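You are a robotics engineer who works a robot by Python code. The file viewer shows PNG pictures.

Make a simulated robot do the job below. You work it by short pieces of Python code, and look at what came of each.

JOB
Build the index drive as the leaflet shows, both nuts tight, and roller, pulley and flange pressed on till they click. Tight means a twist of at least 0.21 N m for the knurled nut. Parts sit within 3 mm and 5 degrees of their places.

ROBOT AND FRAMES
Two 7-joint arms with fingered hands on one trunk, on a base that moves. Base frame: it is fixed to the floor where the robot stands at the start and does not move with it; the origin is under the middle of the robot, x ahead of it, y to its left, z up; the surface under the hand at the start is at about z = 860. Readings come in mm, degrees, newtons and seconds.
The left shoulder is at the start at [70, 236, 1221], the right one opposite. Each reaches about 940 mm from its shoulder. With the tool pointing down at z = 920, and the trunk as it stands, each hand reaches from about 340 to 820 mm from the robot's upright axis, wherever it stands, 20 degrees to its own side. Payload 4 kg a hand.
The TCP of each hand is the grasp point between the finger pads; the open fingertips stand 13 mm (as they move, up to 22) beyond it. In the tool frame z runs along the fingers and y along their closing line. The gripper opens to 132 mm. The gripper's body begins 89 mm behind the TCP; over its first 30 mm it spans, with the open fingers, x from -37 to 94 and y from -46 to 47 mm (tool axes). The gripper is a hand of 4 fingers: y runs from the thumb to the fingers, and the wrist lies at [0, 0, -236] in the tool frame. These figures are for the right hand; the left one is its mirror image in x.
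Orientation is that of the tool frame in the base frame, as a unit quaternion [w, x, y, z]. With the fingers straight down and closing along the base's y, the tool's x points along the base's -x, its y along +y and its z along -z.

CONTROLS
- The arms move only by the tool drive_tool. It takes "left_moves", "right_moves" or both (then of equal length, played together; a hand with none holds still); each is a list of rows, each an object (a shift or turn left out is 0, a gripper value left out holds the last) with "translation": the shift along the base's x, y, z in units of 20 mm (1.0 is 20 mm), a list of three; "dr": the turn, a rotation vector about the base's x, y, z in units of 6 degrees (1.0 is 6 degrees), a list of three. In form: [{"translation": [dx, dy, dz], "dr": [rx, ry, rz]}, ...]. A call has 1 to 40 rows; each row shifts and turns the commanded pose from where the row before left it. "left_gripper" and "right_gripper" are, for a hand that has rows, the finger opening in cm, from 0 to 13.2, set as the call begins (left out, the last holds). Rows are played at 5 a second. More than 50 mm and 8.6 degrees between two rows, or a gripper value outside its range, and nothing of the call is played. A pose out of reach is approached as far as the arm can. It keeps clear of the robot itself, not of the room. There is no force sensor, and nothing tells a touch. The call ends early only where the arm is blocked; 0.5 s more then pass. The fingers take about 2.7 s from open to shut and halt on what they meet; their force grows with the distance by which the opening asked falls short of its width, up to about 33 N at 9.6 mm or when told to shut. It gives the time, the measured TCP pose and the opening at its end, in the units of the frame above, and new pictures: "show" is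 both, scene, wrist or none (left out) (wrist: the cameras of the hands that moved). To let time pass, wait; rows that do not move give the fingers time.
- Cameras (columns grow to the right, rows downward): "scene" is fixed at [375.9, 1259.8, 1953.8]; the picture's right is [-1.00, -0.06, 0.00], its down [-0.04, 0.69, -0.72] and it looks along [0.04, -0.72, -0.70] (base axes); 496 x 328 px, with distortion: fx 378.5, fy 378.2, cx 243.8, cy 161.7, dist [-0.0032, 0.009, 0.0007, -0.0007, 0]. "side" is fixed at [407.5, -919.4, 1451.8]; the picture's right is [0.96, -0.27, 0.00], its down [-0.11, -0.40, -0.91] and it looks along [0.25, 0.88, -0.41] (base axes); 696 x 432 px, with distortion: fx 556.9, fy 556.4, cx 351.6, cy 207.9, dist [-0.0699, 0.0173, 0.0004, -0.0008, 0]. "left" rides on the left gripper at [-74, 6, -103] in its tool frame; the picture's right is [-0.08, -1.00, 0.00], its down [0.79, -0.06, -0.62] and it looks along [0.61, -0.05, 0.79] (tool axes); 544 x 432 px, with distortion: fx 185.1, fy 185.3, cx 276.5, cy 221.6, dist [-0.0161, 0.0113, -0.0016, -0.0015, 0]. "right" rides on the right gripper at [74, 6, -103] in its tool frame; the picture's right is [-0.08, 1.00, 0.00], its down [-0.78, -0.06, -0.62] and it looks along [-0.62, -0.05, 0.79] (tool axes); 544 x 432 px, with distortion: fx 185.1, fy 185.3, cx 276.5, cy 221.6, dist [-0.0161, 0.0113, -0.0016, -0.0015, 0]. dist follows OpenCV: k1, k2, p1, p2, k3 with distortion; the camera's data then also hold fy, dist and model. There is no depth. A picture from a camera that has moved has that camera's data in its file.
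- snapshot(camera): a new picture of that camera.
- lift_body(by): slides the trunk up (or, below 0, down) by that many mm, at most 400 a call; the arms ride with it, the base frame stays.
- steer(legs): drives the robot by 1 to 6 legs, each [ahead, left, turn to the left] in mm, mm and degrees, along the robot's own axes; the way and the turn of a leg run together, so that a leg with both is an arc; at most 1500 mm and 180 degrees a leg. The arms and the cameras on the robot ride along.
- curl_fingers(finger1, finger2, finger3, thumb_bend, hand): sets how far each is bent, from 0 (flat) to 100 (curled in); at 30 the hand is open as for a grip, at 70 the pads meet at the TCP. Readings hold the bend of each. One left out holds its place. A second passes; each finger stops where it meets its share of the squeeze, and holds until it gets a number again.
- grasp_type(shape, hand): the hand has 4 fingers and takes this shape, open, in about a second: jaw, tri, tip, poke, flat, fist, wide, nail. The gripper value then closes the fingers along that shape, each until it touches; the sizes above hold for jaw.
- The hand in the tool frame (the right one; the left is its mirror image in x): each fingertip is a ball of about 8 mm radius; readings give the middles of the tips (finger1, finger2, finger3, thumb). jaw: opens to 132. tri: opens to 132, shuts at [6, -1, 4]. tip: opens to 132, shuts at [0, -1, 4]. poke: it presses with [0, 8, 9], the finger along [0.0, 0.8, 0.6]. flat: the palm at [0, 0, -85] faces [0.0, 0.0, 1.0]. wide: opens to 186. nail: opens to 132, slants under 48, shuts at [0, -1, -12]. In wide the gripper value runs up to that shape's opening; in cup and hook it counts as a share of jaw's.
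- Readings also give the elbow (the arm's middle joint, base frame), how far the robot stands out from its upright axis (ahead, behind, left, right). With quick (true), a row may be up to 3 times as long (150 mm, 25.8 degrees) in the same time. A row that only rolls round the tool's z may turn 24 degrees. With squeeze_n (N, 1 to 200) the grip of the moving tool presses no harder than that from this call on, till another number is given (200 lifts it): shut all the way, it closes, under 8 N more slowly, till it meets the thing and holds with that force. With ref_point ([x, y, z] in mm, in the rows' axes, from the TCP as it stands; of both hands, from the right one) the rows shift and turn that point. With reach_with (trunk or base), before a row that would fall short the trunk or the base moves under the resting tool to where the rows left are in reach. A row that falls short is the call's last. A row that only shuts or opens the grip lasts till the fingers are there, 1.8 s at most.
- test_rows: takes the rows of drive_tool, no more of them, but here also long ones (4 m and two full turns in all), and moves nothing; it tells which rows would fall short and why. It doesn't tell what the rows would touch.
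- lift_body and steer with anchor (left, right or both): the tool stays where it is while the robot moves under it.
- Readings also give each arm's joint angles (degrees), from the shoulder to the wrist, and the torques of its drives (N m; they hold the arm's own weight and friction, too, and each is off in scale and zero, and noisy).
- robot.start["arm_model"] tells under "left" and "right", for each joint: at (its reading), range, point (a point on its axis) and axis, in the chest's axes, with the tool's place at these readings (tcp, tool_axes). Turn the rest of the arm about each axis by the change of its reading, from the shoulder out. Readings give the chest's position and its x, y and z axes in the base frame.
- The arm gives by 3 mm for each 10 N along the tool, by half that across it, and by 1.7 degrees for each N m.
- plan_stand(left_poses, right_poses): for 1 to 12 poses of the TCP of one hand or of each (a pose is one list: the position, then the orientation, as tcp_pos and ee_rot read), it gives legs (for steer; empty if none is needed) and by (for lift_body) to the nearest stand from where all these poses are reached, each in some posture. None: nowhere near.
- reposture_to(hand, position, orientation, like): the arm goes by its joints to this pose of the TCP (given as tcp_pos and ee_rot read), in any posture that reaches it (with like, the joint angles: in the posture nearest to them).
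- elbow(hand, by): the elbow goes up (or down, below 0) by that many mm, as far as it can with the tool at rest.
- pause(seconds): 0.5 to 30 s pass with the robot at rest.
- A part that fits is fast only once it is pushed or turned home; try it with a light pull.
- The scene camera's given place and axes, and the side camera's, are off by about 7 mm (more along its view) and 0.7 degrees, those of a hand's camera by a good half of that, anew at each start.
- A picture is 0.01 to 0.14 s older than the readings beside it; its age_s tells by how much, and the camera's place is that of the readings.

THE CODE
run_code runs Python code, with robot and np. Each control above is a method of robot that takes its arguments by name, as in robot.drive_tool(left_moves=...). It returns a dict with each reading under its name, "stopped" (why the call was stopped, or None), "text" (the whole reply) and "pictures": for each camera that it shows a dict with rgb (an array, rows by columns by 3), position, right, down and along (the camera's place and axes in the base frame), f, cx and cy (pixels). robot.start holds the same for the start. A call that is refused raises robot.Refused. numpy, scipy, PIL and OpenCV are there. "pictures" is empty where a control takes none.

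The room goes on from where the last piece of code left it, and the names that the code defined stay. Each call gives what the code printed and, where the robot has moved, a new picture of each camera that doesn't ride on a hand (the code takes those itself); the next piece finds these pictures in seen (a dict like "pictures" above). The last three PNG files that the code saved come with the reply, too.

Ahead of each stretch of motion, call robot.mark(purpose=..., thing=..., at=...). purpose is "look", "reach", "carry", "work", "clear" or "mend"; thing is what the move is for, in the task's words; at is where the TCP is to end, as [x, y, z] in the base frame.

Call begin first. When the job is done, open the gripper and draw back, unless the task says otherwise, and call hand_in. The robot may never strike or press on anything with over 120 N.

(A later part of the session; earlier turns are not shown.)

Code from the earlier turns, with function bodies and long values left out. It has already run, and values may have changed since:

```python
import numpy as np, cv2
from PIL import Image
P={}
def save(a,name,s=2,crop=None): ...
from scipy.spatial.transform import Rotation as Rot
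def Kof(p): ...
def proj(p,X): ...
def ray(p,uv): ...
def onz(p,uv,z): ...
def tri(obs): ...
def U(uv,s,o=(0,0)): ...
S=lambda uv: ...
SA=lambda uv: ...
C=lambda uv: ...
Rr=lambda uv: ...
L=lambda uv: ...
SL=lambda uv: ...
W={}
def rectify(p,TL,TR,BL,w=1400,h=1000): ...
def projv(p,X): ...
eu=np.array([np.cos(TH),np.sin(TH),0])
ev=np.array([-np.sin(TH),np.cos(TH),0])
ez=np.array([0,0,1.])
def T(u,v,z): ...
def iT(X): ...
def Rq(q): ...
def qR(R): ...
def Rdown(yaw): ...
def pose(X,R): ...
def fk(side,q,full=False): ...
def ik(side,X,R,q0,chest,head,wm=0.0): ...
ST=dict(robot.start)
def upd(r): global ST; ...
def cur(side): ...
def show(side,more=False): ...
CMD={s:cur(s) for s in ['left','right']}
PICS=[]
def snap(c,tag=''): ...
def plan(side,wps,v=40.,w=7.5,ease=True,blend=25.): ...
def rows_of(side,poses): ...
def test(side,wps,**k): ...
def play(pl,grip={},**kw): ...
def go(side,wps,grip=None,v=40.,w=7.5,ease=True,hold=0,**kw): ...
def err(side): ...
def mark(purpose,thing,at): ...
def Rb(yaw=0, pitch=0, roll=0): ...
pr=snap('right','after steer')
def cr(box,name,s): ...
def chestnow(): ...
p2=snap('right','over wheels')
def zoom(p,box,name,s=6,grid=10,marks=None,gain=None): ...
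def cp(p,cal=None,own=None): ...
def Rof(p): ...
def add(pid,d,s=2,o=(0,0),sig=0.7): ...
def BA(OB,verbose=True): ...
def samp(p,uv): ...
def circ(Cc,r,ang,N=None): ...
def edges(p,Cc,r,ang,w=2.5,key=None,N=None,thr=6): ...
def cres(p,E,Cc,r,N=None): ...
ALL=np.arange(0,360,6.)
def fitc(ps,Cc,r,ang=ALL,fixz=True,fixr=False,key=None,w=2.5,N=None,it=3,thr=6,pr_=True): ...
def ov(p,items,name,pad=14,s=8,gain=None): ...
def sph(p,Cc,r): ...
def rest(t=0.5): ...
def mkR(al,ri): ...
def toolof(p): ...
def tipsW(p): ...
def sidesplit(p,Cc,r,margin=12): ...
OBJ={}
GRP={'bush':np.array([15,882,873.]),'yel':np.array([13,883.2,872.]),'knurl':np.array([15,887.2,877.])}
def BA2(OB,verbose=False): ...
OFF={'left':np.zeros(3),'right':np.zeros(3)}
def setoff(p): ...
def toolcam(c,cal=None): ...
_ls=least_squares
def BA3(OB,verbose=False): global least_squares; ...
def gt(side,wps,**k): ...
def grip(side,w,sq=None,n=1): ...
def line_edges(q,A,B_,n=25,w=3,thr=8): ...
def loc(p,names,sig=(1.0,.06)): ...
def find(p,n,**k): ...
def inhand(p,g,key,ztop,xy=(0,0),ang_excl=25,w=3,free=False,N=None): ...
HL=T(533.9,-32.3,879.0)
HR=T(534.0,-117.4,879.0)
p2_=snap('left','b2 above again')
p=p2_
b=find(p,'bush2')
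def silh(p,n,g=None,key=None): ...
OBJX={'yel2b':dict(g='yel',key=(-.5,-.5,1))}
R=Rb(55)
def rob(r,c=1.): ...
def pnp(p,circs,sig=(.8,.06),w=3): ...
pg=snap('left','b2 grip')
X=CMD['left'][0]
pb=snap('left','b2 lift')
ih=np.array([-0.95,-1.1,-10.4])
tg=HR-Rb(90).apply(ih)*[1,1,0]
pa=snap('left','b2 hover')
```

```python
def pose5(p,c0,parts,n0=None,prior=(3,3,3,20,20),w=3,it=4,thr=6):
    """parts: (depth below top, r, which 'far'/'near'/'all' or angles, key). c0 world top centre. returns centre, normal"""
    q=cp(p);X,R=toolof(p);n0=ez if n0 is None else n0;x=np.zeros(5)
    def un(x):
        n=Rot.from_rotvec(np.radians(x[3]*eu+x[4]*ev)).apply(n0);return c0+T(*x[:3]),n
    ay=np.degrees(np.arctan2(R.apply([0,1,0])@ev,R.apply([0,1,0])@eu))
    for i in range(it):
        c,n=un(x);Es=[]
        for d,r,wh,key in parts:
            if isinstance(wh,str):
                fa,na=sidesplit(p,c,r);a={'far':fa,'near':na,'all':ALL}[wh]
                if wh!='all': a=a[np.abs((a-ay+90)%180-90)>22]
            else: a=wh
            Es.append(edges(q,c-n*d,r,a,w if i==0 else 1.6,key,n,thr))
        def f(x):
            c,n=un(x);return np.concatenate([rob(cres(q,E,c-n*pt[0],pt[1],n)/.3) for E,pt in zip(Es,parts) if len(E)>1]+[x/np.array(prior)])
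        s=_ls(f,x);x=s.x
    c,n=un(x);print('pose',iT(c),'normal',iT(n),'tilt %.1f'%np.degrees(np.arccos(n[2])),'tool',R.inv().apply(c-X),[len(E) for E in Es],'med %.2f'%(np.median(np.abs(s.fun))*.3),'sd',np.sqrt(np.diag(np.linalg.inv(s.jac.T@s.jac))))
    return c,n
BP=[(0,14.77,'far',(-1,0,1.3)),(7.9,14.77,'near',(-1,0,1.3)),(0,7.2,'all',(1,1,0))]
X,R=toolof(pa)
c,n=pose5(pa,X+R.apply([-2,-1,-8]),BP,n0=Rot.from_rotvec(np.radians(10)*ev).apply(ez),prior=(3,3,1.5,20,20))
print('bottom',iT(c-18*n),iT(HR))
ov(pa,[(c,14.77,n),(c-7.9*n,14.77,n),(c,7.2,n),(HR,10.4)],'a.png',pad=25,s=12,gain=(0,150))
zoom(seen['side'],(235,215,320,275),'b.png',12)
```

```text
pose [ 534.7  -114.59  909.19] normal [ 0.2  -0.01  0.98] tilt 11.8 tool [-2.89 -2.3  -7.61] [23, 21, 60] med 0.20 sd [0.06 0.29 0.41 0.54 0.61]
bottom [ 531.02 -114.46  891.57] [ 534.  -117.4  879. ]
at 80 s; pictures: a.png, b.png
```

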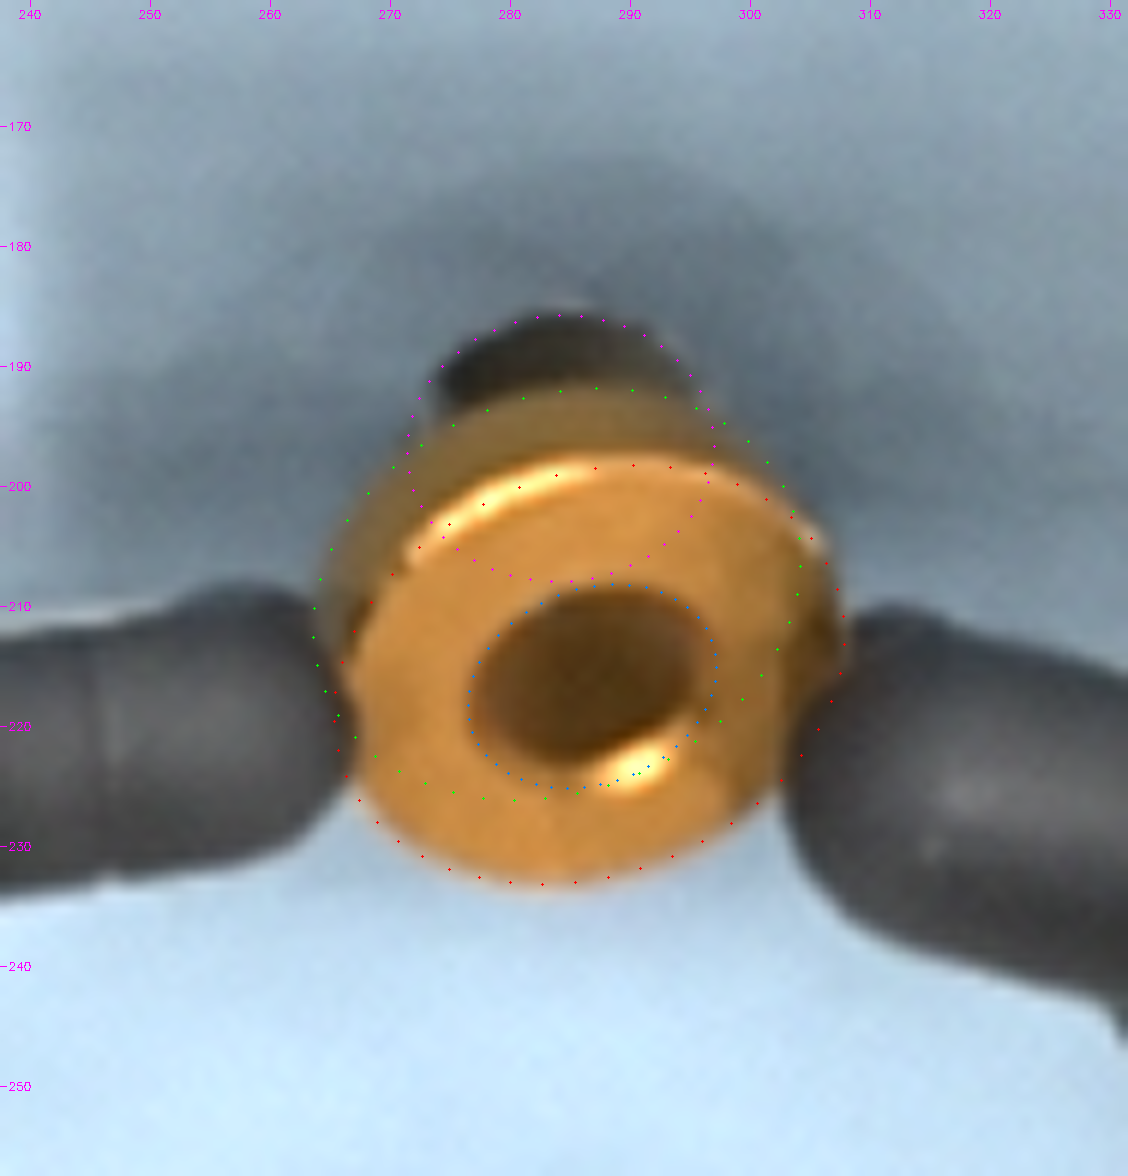

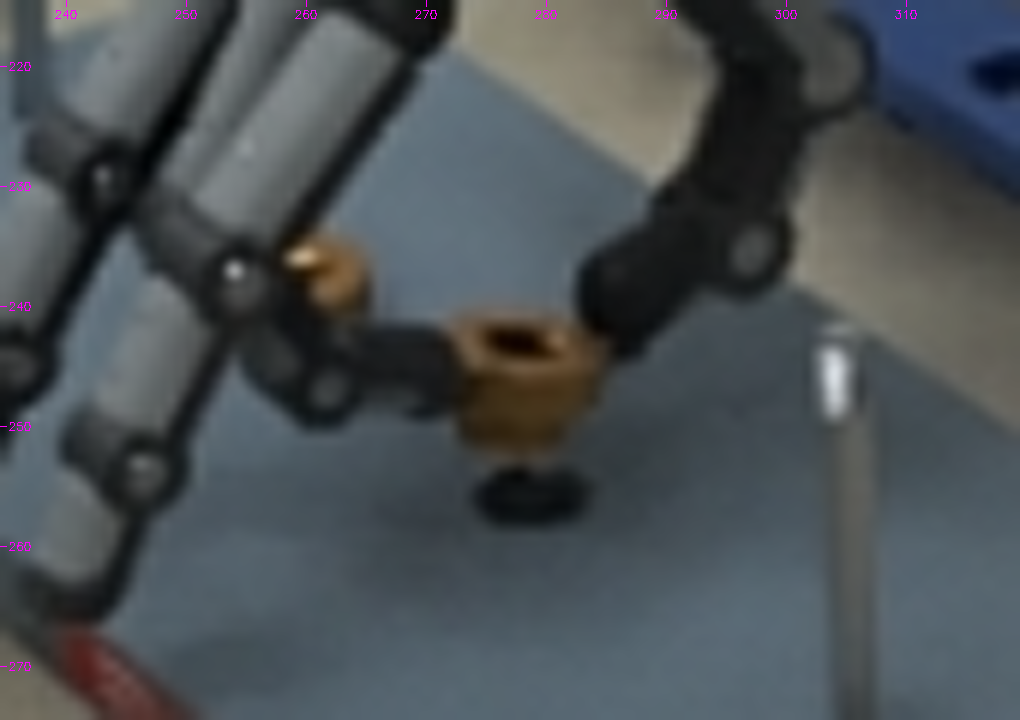

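```python
bot=T(531.0,-114.9,891.2);X,R=toolof(pa);Xc,Rc=CMD['left']
def about(bot,newbot,ang):
    Q=Rot.from_rotvec(np.radians(ang)*ev);return (newbot+Q.apply(X-bot)-OFF['left'],Q*Rc)
play({'left':[about(bot,T(533,-116.5,887),-4),about(bot,T(534,-117.4,882.5),-8),about(bot,T(534,-117.4,879.5),-8),about(bot,T(534,-117.4,876.5),-8),about(bot,T(534,-117.4,874),-8),about(bot,T(534,-117.4,874),-8)]})
show('left',True)
pb=snap('left','b2 in');X2,R2=toolof(pb)
c,n=pose5(pb,X2+R2.apply([-2.5,-2.3,-7.5]),BP,n0=Rot.from_rotvec(np.radians(4)*ev).apply(ez),prior=(3,3,1.5,20,20));print(iT(c-18*n))
ov(pb,[(c,14.77,n),(HR+8.1*ez,14.77)],'a.png',pad=25,s=12,gain=(0,150))
```

```text
left uvz [ 533.44 -119.59  884.5 ] rot [89.93 -7.32  2.78] w 107.8 q [107.3, -2.0, -114.7, 96.5, -64.0, 6.5, 7.5] t 81.7
  tips [[-23.1, 97.7, -7.8], [-0.1, 18.9, -10.0], [22.8, 97.9, -8.3], [0.0, -23.1, -12.3]] bend [6.0, 69.0, 7.0, 51.0] tq [18.34, 2.63, 7.83, -2.59, -0.02, -0.22, 0.09]
pose [ 535.11 -117.51  891.64] normal [0.06 0.01 1.  ] tilt 3.5 tool [-2.53 -2.17 -6.99] [24, 20, 59] med 0.20 sd [0.1  0.27 0.39 0.59 0.68]
[ 534.02 -117.6   873.67]
at 82 s; pictures: scene, side, a.png
```

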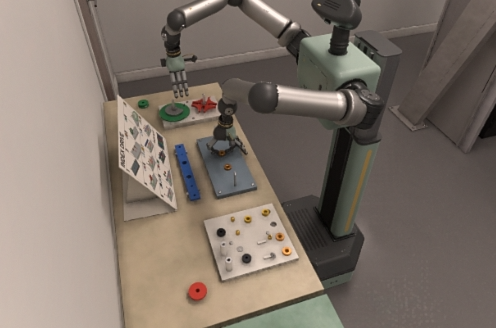

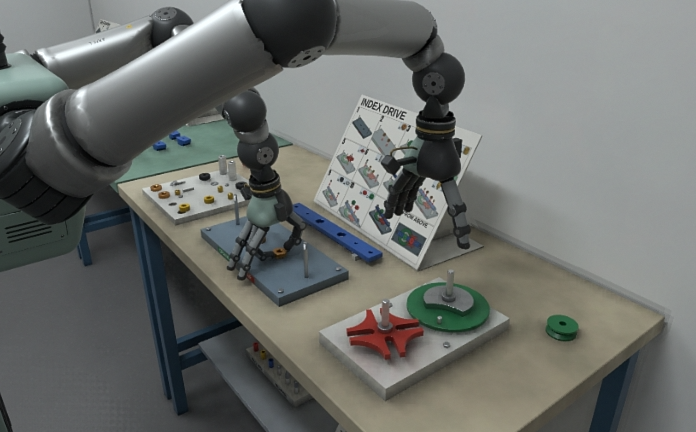

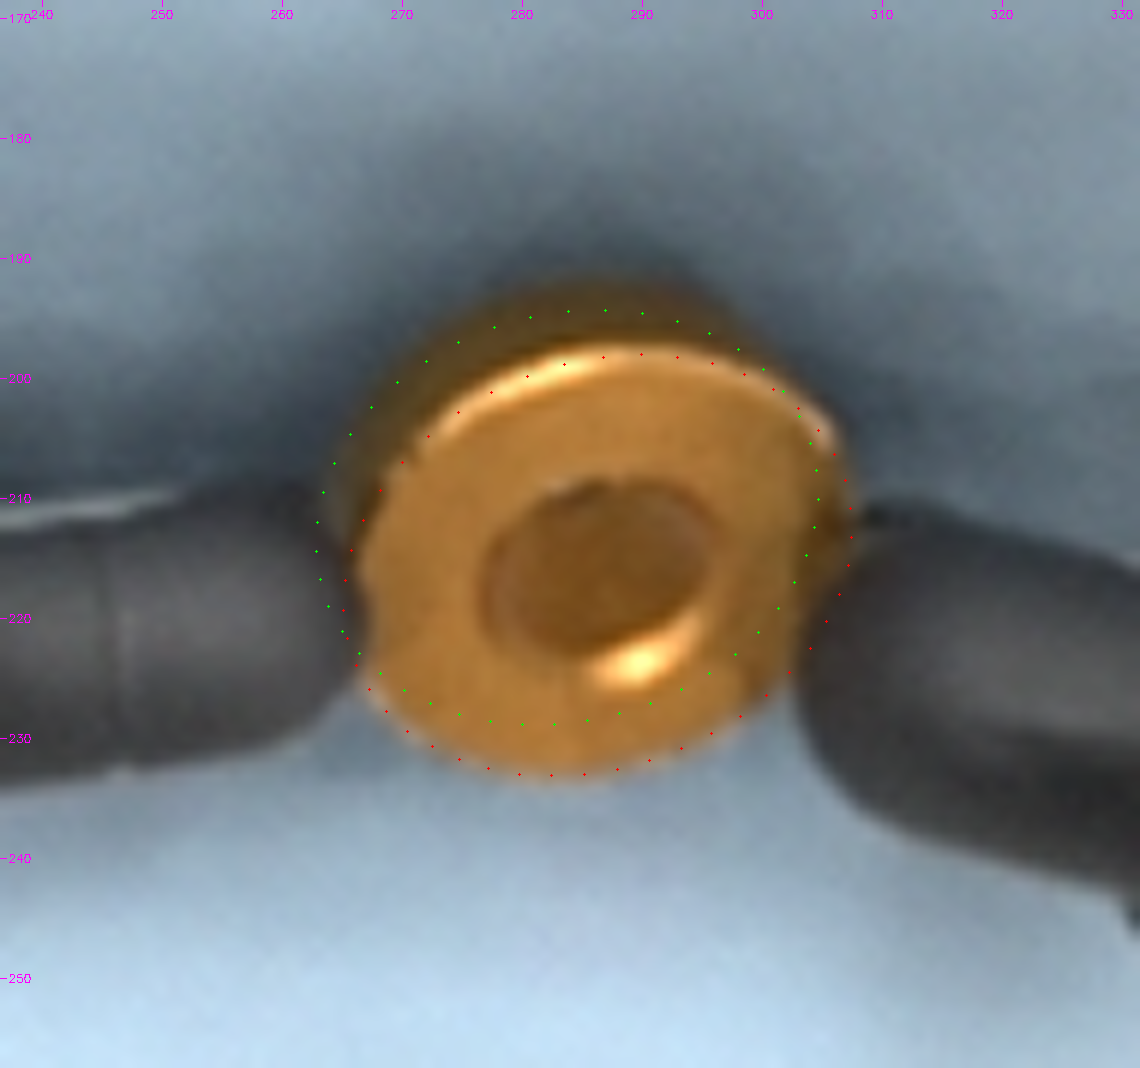

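```python
Xc,Rc=CMD['left']
go('left',[(Xc+T(-0.3,0,-2.2),None)])
mark('clear','second bushing',T(534,-118,925))
grip('left',38,n=1);show('left',True)
go('left',[(T(534,-118,925)-OFF['left'],Rb(90))],v=15,hold=1)
pa=snap('left','b2 placed');setoff(pa)
W['bR']=HR+8.15*ez;OBJX['bR']=dict(g='bushP',key=(-1,0,1.3))
for k in ('bL','bR'): c,n=pose5(pa,W[k],BP if k=='bR' else [(0,14.77,'all',(-1,0,1.3)),(0,7.2,'all',(1,1,0))],prior=(3,3,3,20,20))
ov(pa,[(W['bL'],14.77),(W['bR'],14.77)],'a.png',pad=25,s=8)
```

```text
left uvz [ 533.91 -119.77  882.7 ] rot [89.93 -7.32  2.78] w 38.3 q [107.1, -2.1, -114.8, 96.3, -63.9, 6.3, 7.4] t 83.8
  tips [[-23.2, 102.0, -11.6], [0.5, 26.4, -10.5], [23.0, 100.3, -11.2], [0.1, -28.6, -14.0]] bend [2.0, 63.0, 2.0, 44.0] tq [18.19, 2.43, 7.9, -2.26, -0.07, -0.08, 0.06]
true [ 534.65 -117.8   923.82] off [ 1.05  0.26 -0.9 ] rot [0.06 0.07 0.09]
pose [533.84 -32.46 888.33] normal [-0.03  0.07  1.  ] tilt 4.1 tool [-85.3    0.63  35.57] [60, 60] med 0.10 sd [0.04 0.03 0.32 1.3  1.34]
pose [ 535.33 -118.53  884.58] normal [ 0.03 -0.02  1.  ] tilt 1.7 tool [ 0.78 -0.72 39.24] [23, 22, 60] med 0.16 sd [0.08 0.28 0.57 0.72 0.97]
at 85 s; pictures: scene, side, a.png
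```

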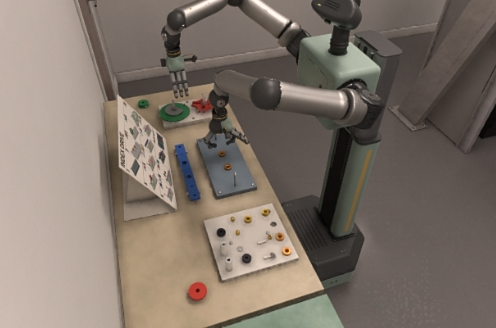

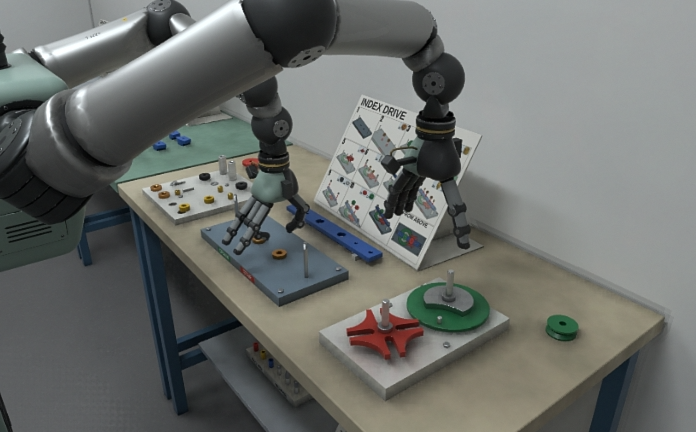

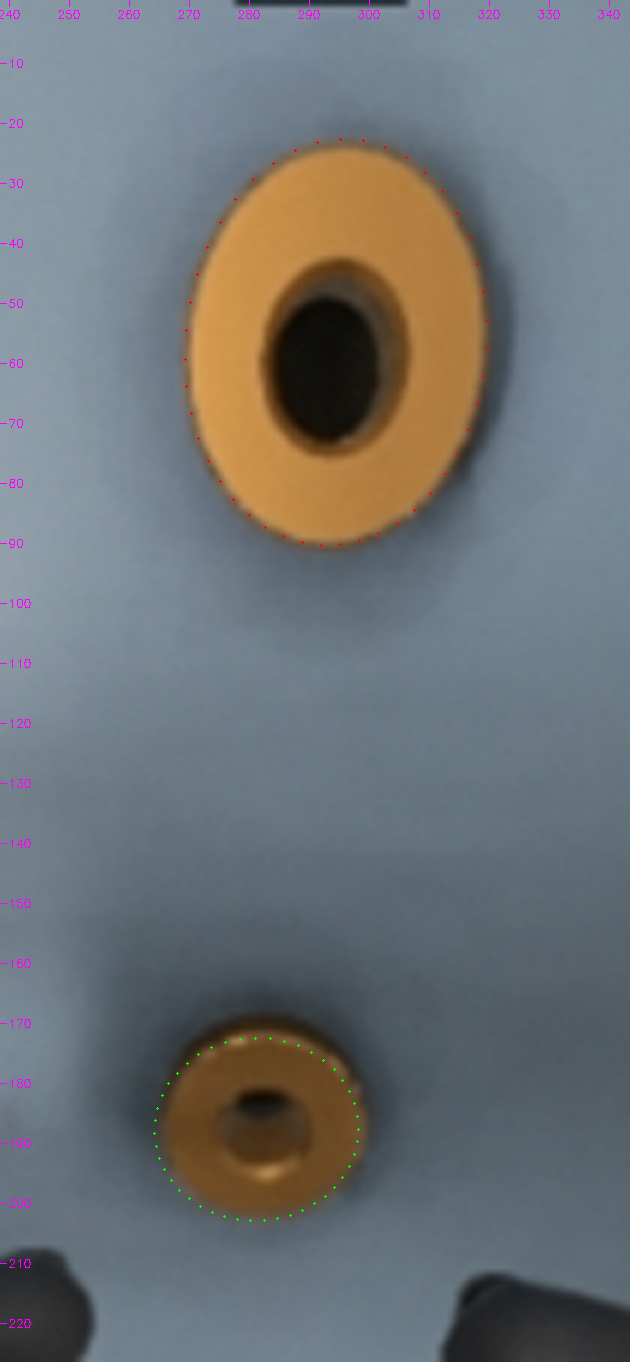

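```python
def topview(p,u0,u1,v0,v1,z,s=6,name=None,marks=None):
    q=cp(p);uu,vv=np.meshgrid(np.arange(u1,u0,-1/s),np.arange(v1,v0,-1/s),indexing='ij')
    X=uu[...,None]*eu+vv[...,None]*ev+z*ez;uv=projv(q,X.reshape(-1,3)).reshape(*uu.shape,2).astype(np.float32)
    a=cv2.remap(np.ascontiguousarray(p['rgb']),uv[...,0],uv[...,1],cv2.INTER_CUBIC)
    st=10 if (u1-u0)<250 else 20
    for u in range(int(np.ceil(u0/st))*st,int(u1),st): y=int((u1-u)*s);cv2.line(a,(0,y),(8,y),(255,0,255),1);cv2.putText(a,str(u),(10,y+4),0,.38,(255,0,255),1)
    for v in range(int(np.ceil(v0/st))*st,int(v1),st): x=int((v1-v)*s);cv2.line(a,(x,0),(x,8),(255,0,255),1);cv2.putText(a,str(v),(x-12,20),0,.38,(255,0,255),1)
    for m,col in marks or []:
        for u,v,_ in np.atleast_2d(iT(m)): cv2.circle(a,(int(round((v1-v)*s)),int(round((u1-u)*s))),1,col,-1)
    if name: Image.fromarray(a).save(name)
    return a
topview(PICS[8],425,690,190,440,880,5,'a.png')
topview(p2,440,760,-560,-370,903,4,'b.png')
print('disc');cD,rD=fitc([p2,pr],T(670.4,-464.2,893),72,ang=np.arange(-90,90,3.),key=(1,0,0),fixz=False,w=4)
print('lock');cK,rK=fitc([p2,pr],T(670.4,-464.2,903),44,ang=np.arange(-60,120,3.),key=(-1,0,-1),fixz=False,w=4)
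for n in ['drivertop','startop','pin','wscrew1','pulley']: print(n,iT(W[n]))
X,e=tri([(cp(PICS[8]),U((787,512),6,(180,55))),(cp(PICS[4]),U((790,397),6,(385,15))),(cp(PICS[5]),U((658,80),2)),(cp(PICS[2]),U((527,230),2))]);print('roller',iT(X),e);W['roller']=X
```

```text
disc
  circle [ 669.31 -463.98  892.71] r 72.17 n [60, 59] med 0.10
lock
  circle [ 669.59 -464.09  904.96] r 43.12 n [60, 59] med 0.10
drivertop [ 669.72 -463.43  959.45]
startop [ 524.28 -464.12  959.54]
pin [ 617.99 -493.7   905.41]
wscrew1 [ 595.08 -394.13  885.65]
pulley [ 802.6  -609.86  876.72]
roller [491.78 336.55 885.57] [0.7, 0.4, 0.4, 0.2]
at 85 s; pictures: a.png, b.png
```

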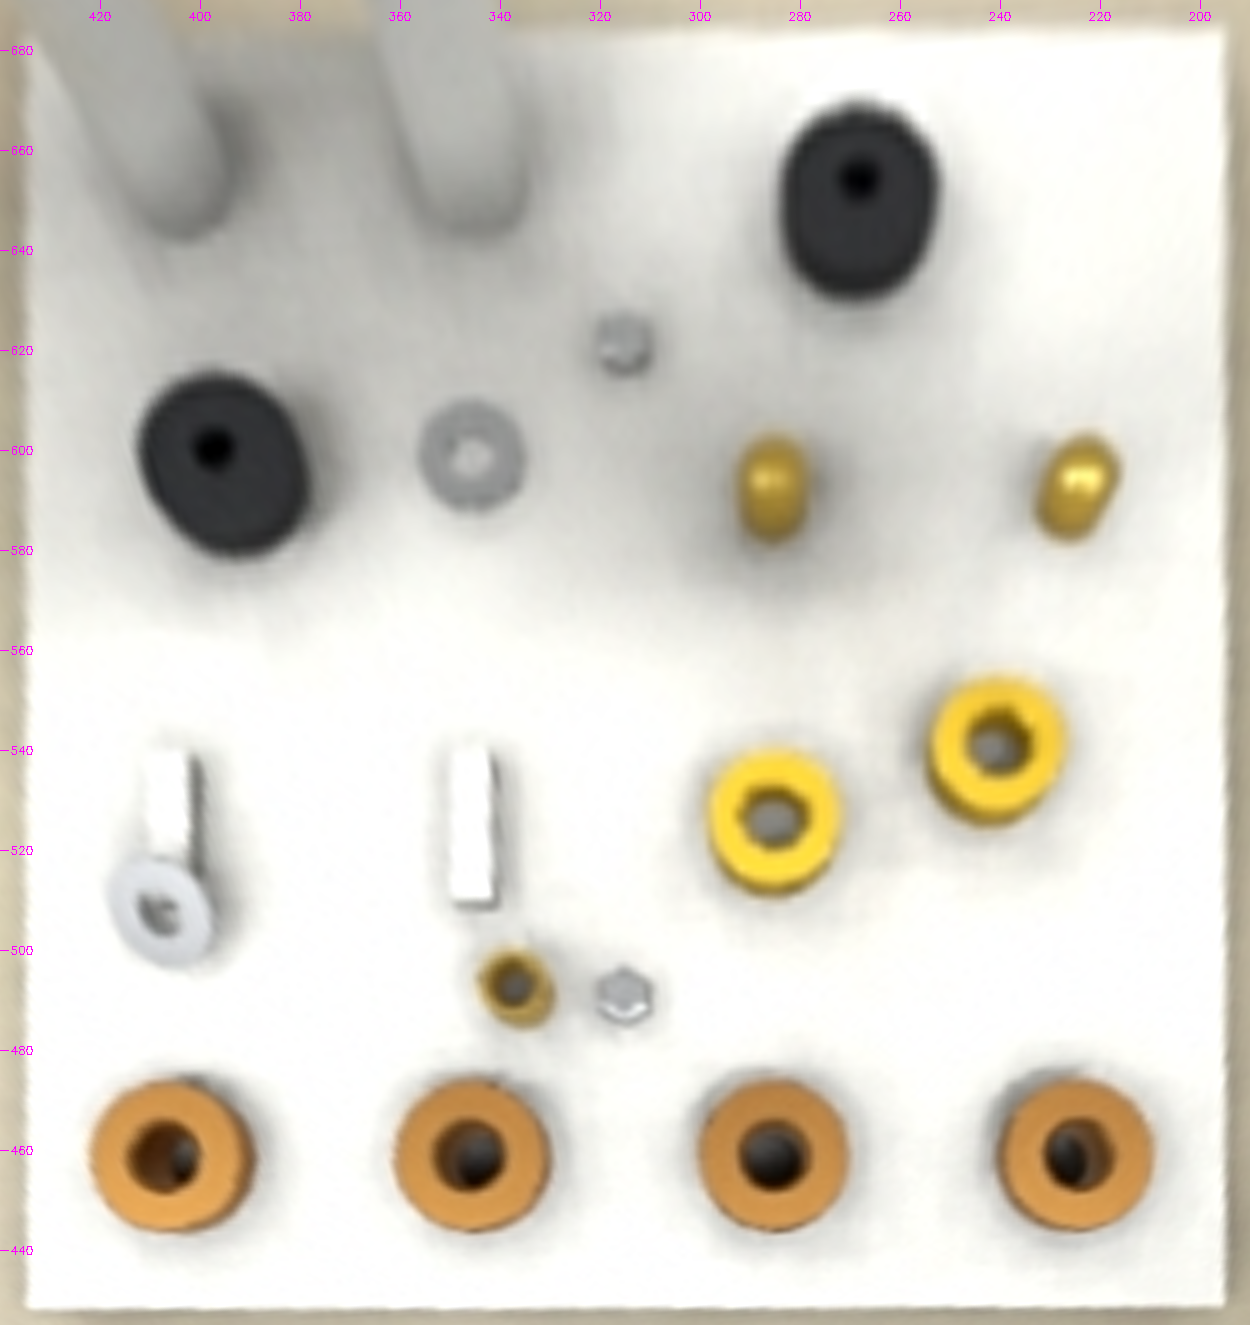

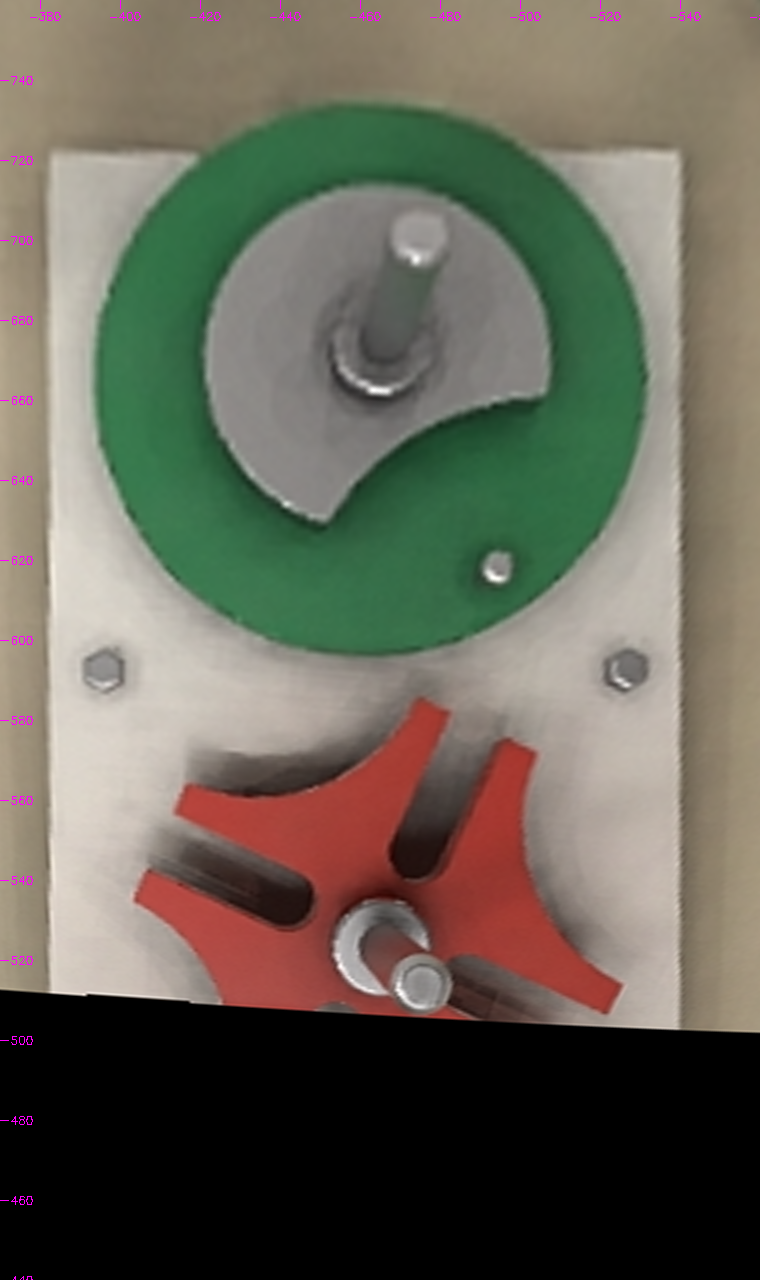

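```python
CMD['right']=(T(640,-430,1050),Rb(0))
D0=T(669.5,-464.0,0)
for y0 in (38,):
    test('right',[(D0+975*ez,Rb(y0)),(D0+906.5*ez,None),(D0+1000*ez,None),(T(580,-250,1025),Rb(y0-60)),(T(534,-32.3,1000),Rb(y0-121)),(T(534,-32.3,911),None)])
    for X,yw in [(D0+906*ez,y0),(T(534,-32.3,1000),y0-121),(T(534,-32.3,911),y0-121)]:
        q,e=ik('right',X,Rb(yw),np.array(ST['right_joint angles']),*chestnow(),wm=0.5);print(q.round(0),round(e,1))
zoom(P['side'],(400,260,520,350),'a.png',12)
```

```text
right hand would fall short: row 20, 21, 22, 23, 24, 25, 26 (row 20: the arm would meet the other arm; short by 23.0 mm and 6.0 degrees; the last pose is in reach with the trunk moved by -450.0 mm; with reach_with the robot looks for a place from which the rows are in reach)
right fingertips at the last pose, as now bent (base frame): [[563.0, 219.0, 905.0], [574.0, 199.0, 905.0], [585.0, 179.0, 905.0], [443.0, 128.0, 906.0]]
[ 108.   41. -128.   69.  -71.   22.  -11.] 0.0
[ 114.    6. -104.   94.  -77.   23.  171.] 0.0
[ 103.    6. -107.   93.  -74.   12.  171.] 0.0
at 85 s; pictures: scene, side, a.png
```

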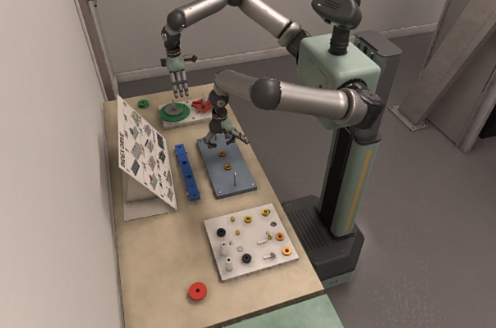

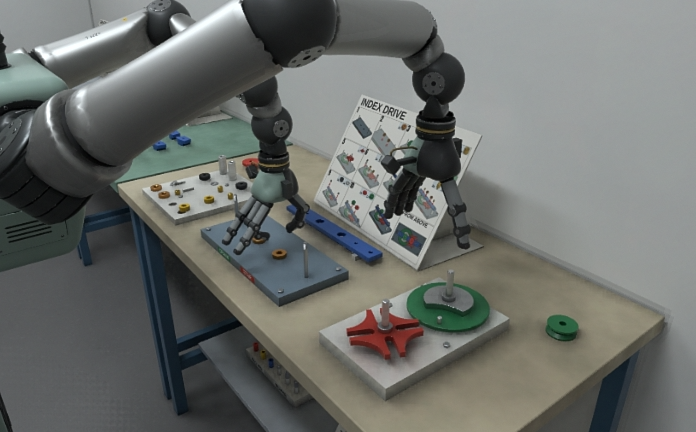

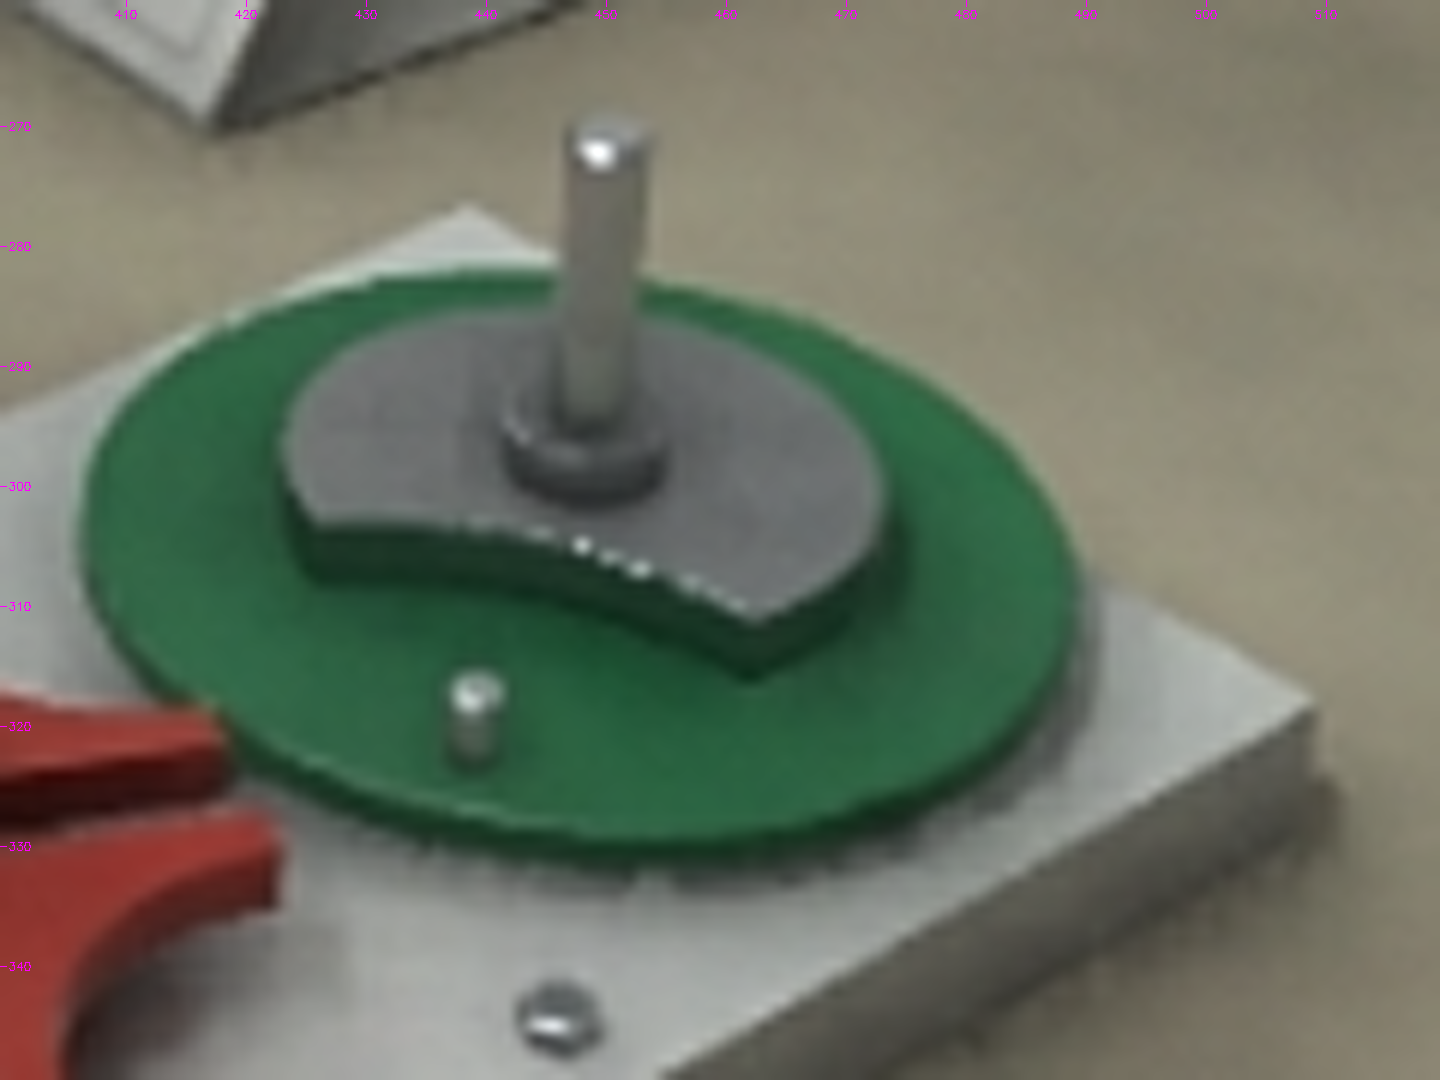

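```python
mark('reach','driver wheel',D0+942*ez)
upd(robot.grasp_type(shape='tip',hand='left'));upd(robot.grasp_type(shape='tip',hand='right'))
OFF['left']=T(0.6,0.5,-0.3);OFF['right']=T(-2.3,-3.2,-1.2)
pl=plan('left',[(T(530,-90,985),None),(T(505,150,985),Rb(55)),(T(492,336,960),Rb(38)),(T(492,336,925),Rb(38))],v=40)
pr_=plan('right',[(D0+1000*ez-OFF['right'],Rb(100)),(D0+990*ez-OFF['right'],Rb(121.2))],v=40,w=8)
play({'left':pl,'right':pr_},{'left':24,'right':28})
rest();show('left',True);show('right',True)
pR=snap('right','over driver');pL=snap('left','over roller');setoff(pR);setoff(pL)
zoom(pR,(0,0,544,432),'r.png',2,grid=20);zoom(pL,(0,0,544,432),'l.png',2,grid=20)
```

```text
left uvz [490.98 335.81 924.2 ] rot [38.03 -0.06 -0.1 ] w 25.3 q [130.9, 64.7, -138.7, 115.7, -73.3, 10.0, -96.9] t 92.1
  tips [[-23.2, 102.0, -11.6], [0.1, 20.6, 5.1], [22.8, 96.7, -7.7], [-0.1, -22.5, 3.2]] bend [1.0, 63.0, 5.0, 62.0] tq [12.56, -8.4, 8.34, -1.16, -0.02, -0.13, 0.11]
right uvz [ 671.76 -462.5   991.9 ] rot [121.3    0.18  -0.18] w 27.5 q [121.7, 36.9, -139.0, 69.9, -71.5, 32.9, -93.4] t 92.1
  tips [[22.4, 103.4, -12.2], [-0.7, 22.3, 4.6], [-22.7, 103.5, -11.8], [-0.1, -22.7, 2.9]] bend [1.0, 62.0, 1.0, 61.0] tq [21.19, -5.12, 4.55, -5.05, -0.16, -0.07, 0.15]
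true [ 671.15 -463.27  993.07] off [-0.65 -2.47  1.87] rot [0.01 0.11 0.04]
true [491.72 336.9  923.23] off [-0.28  0.9  -1.77] rot [-0.02  0.01  0.18]
at 92 s; pictures: scene, side, r.png, l.png
```

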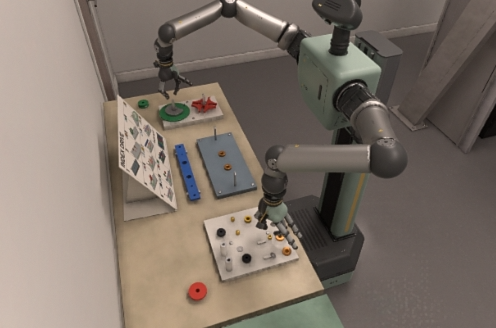

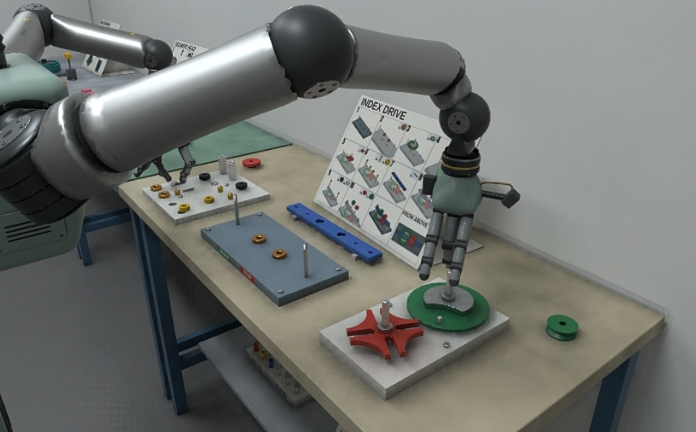

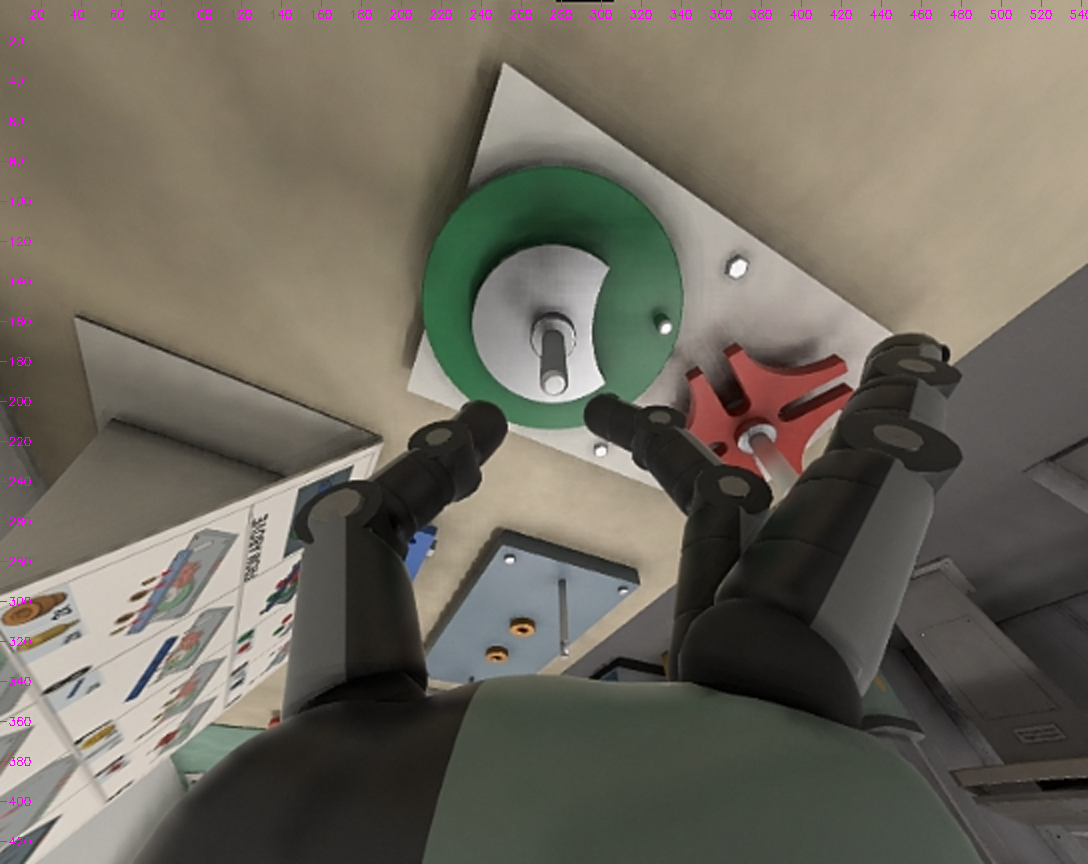

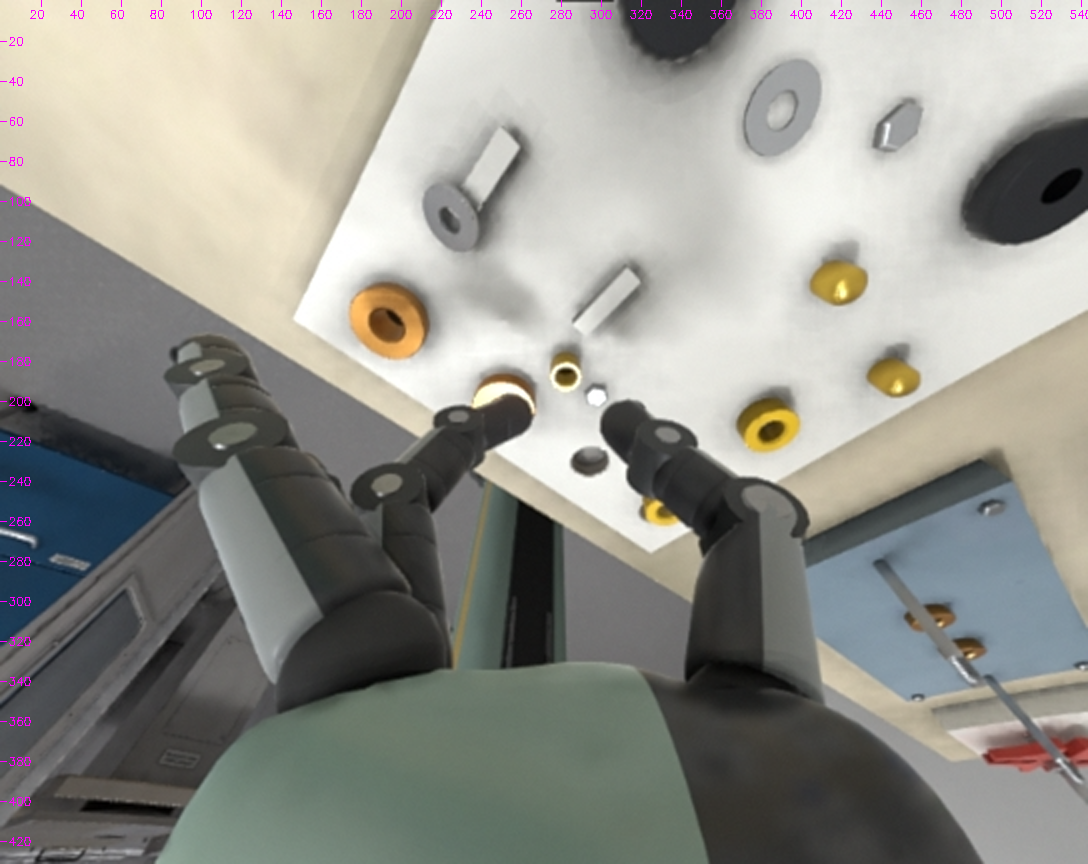

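```python
tw=tipsW(pR)
zoom(pR,(200,110,390,250),'a.png',8,marks=[(projv(cp(pR),circ(*sph(pR,tw[1],7.5)[:2],np.arange(0,360,10.),sph(pR,tw[1],7.5)[2])),(255,0,0)),(projv(cp(pR),circ(*sph(pR,tw[3],9.2)[:2],np.arange(0,360,10.),sph(pR,tw[3],9.2)[2])),(255,0,0)),(projv(cp(pR),np.array([W[k] for k in ['drivertop','pin','wscrew1','wscrew2']])),(0,0,255))])
zoom(pR,(210,255,330,345),'b.png',10,marks=[(projv(cp(pR),np.array([W[k] for k in ['bL','bR','screwBR','screwFR','studR1']])),(255,0,0))])
print(pR['tips'])
```

```text
[[ 22.4 103.4 -12.2]
 [ -0.7  22.3   4.6]
 [-22.7 103.5 -11.8]
 [ -0.1 -22.7   2.9]]
at 92 s; pictures: a.png, b.png
```

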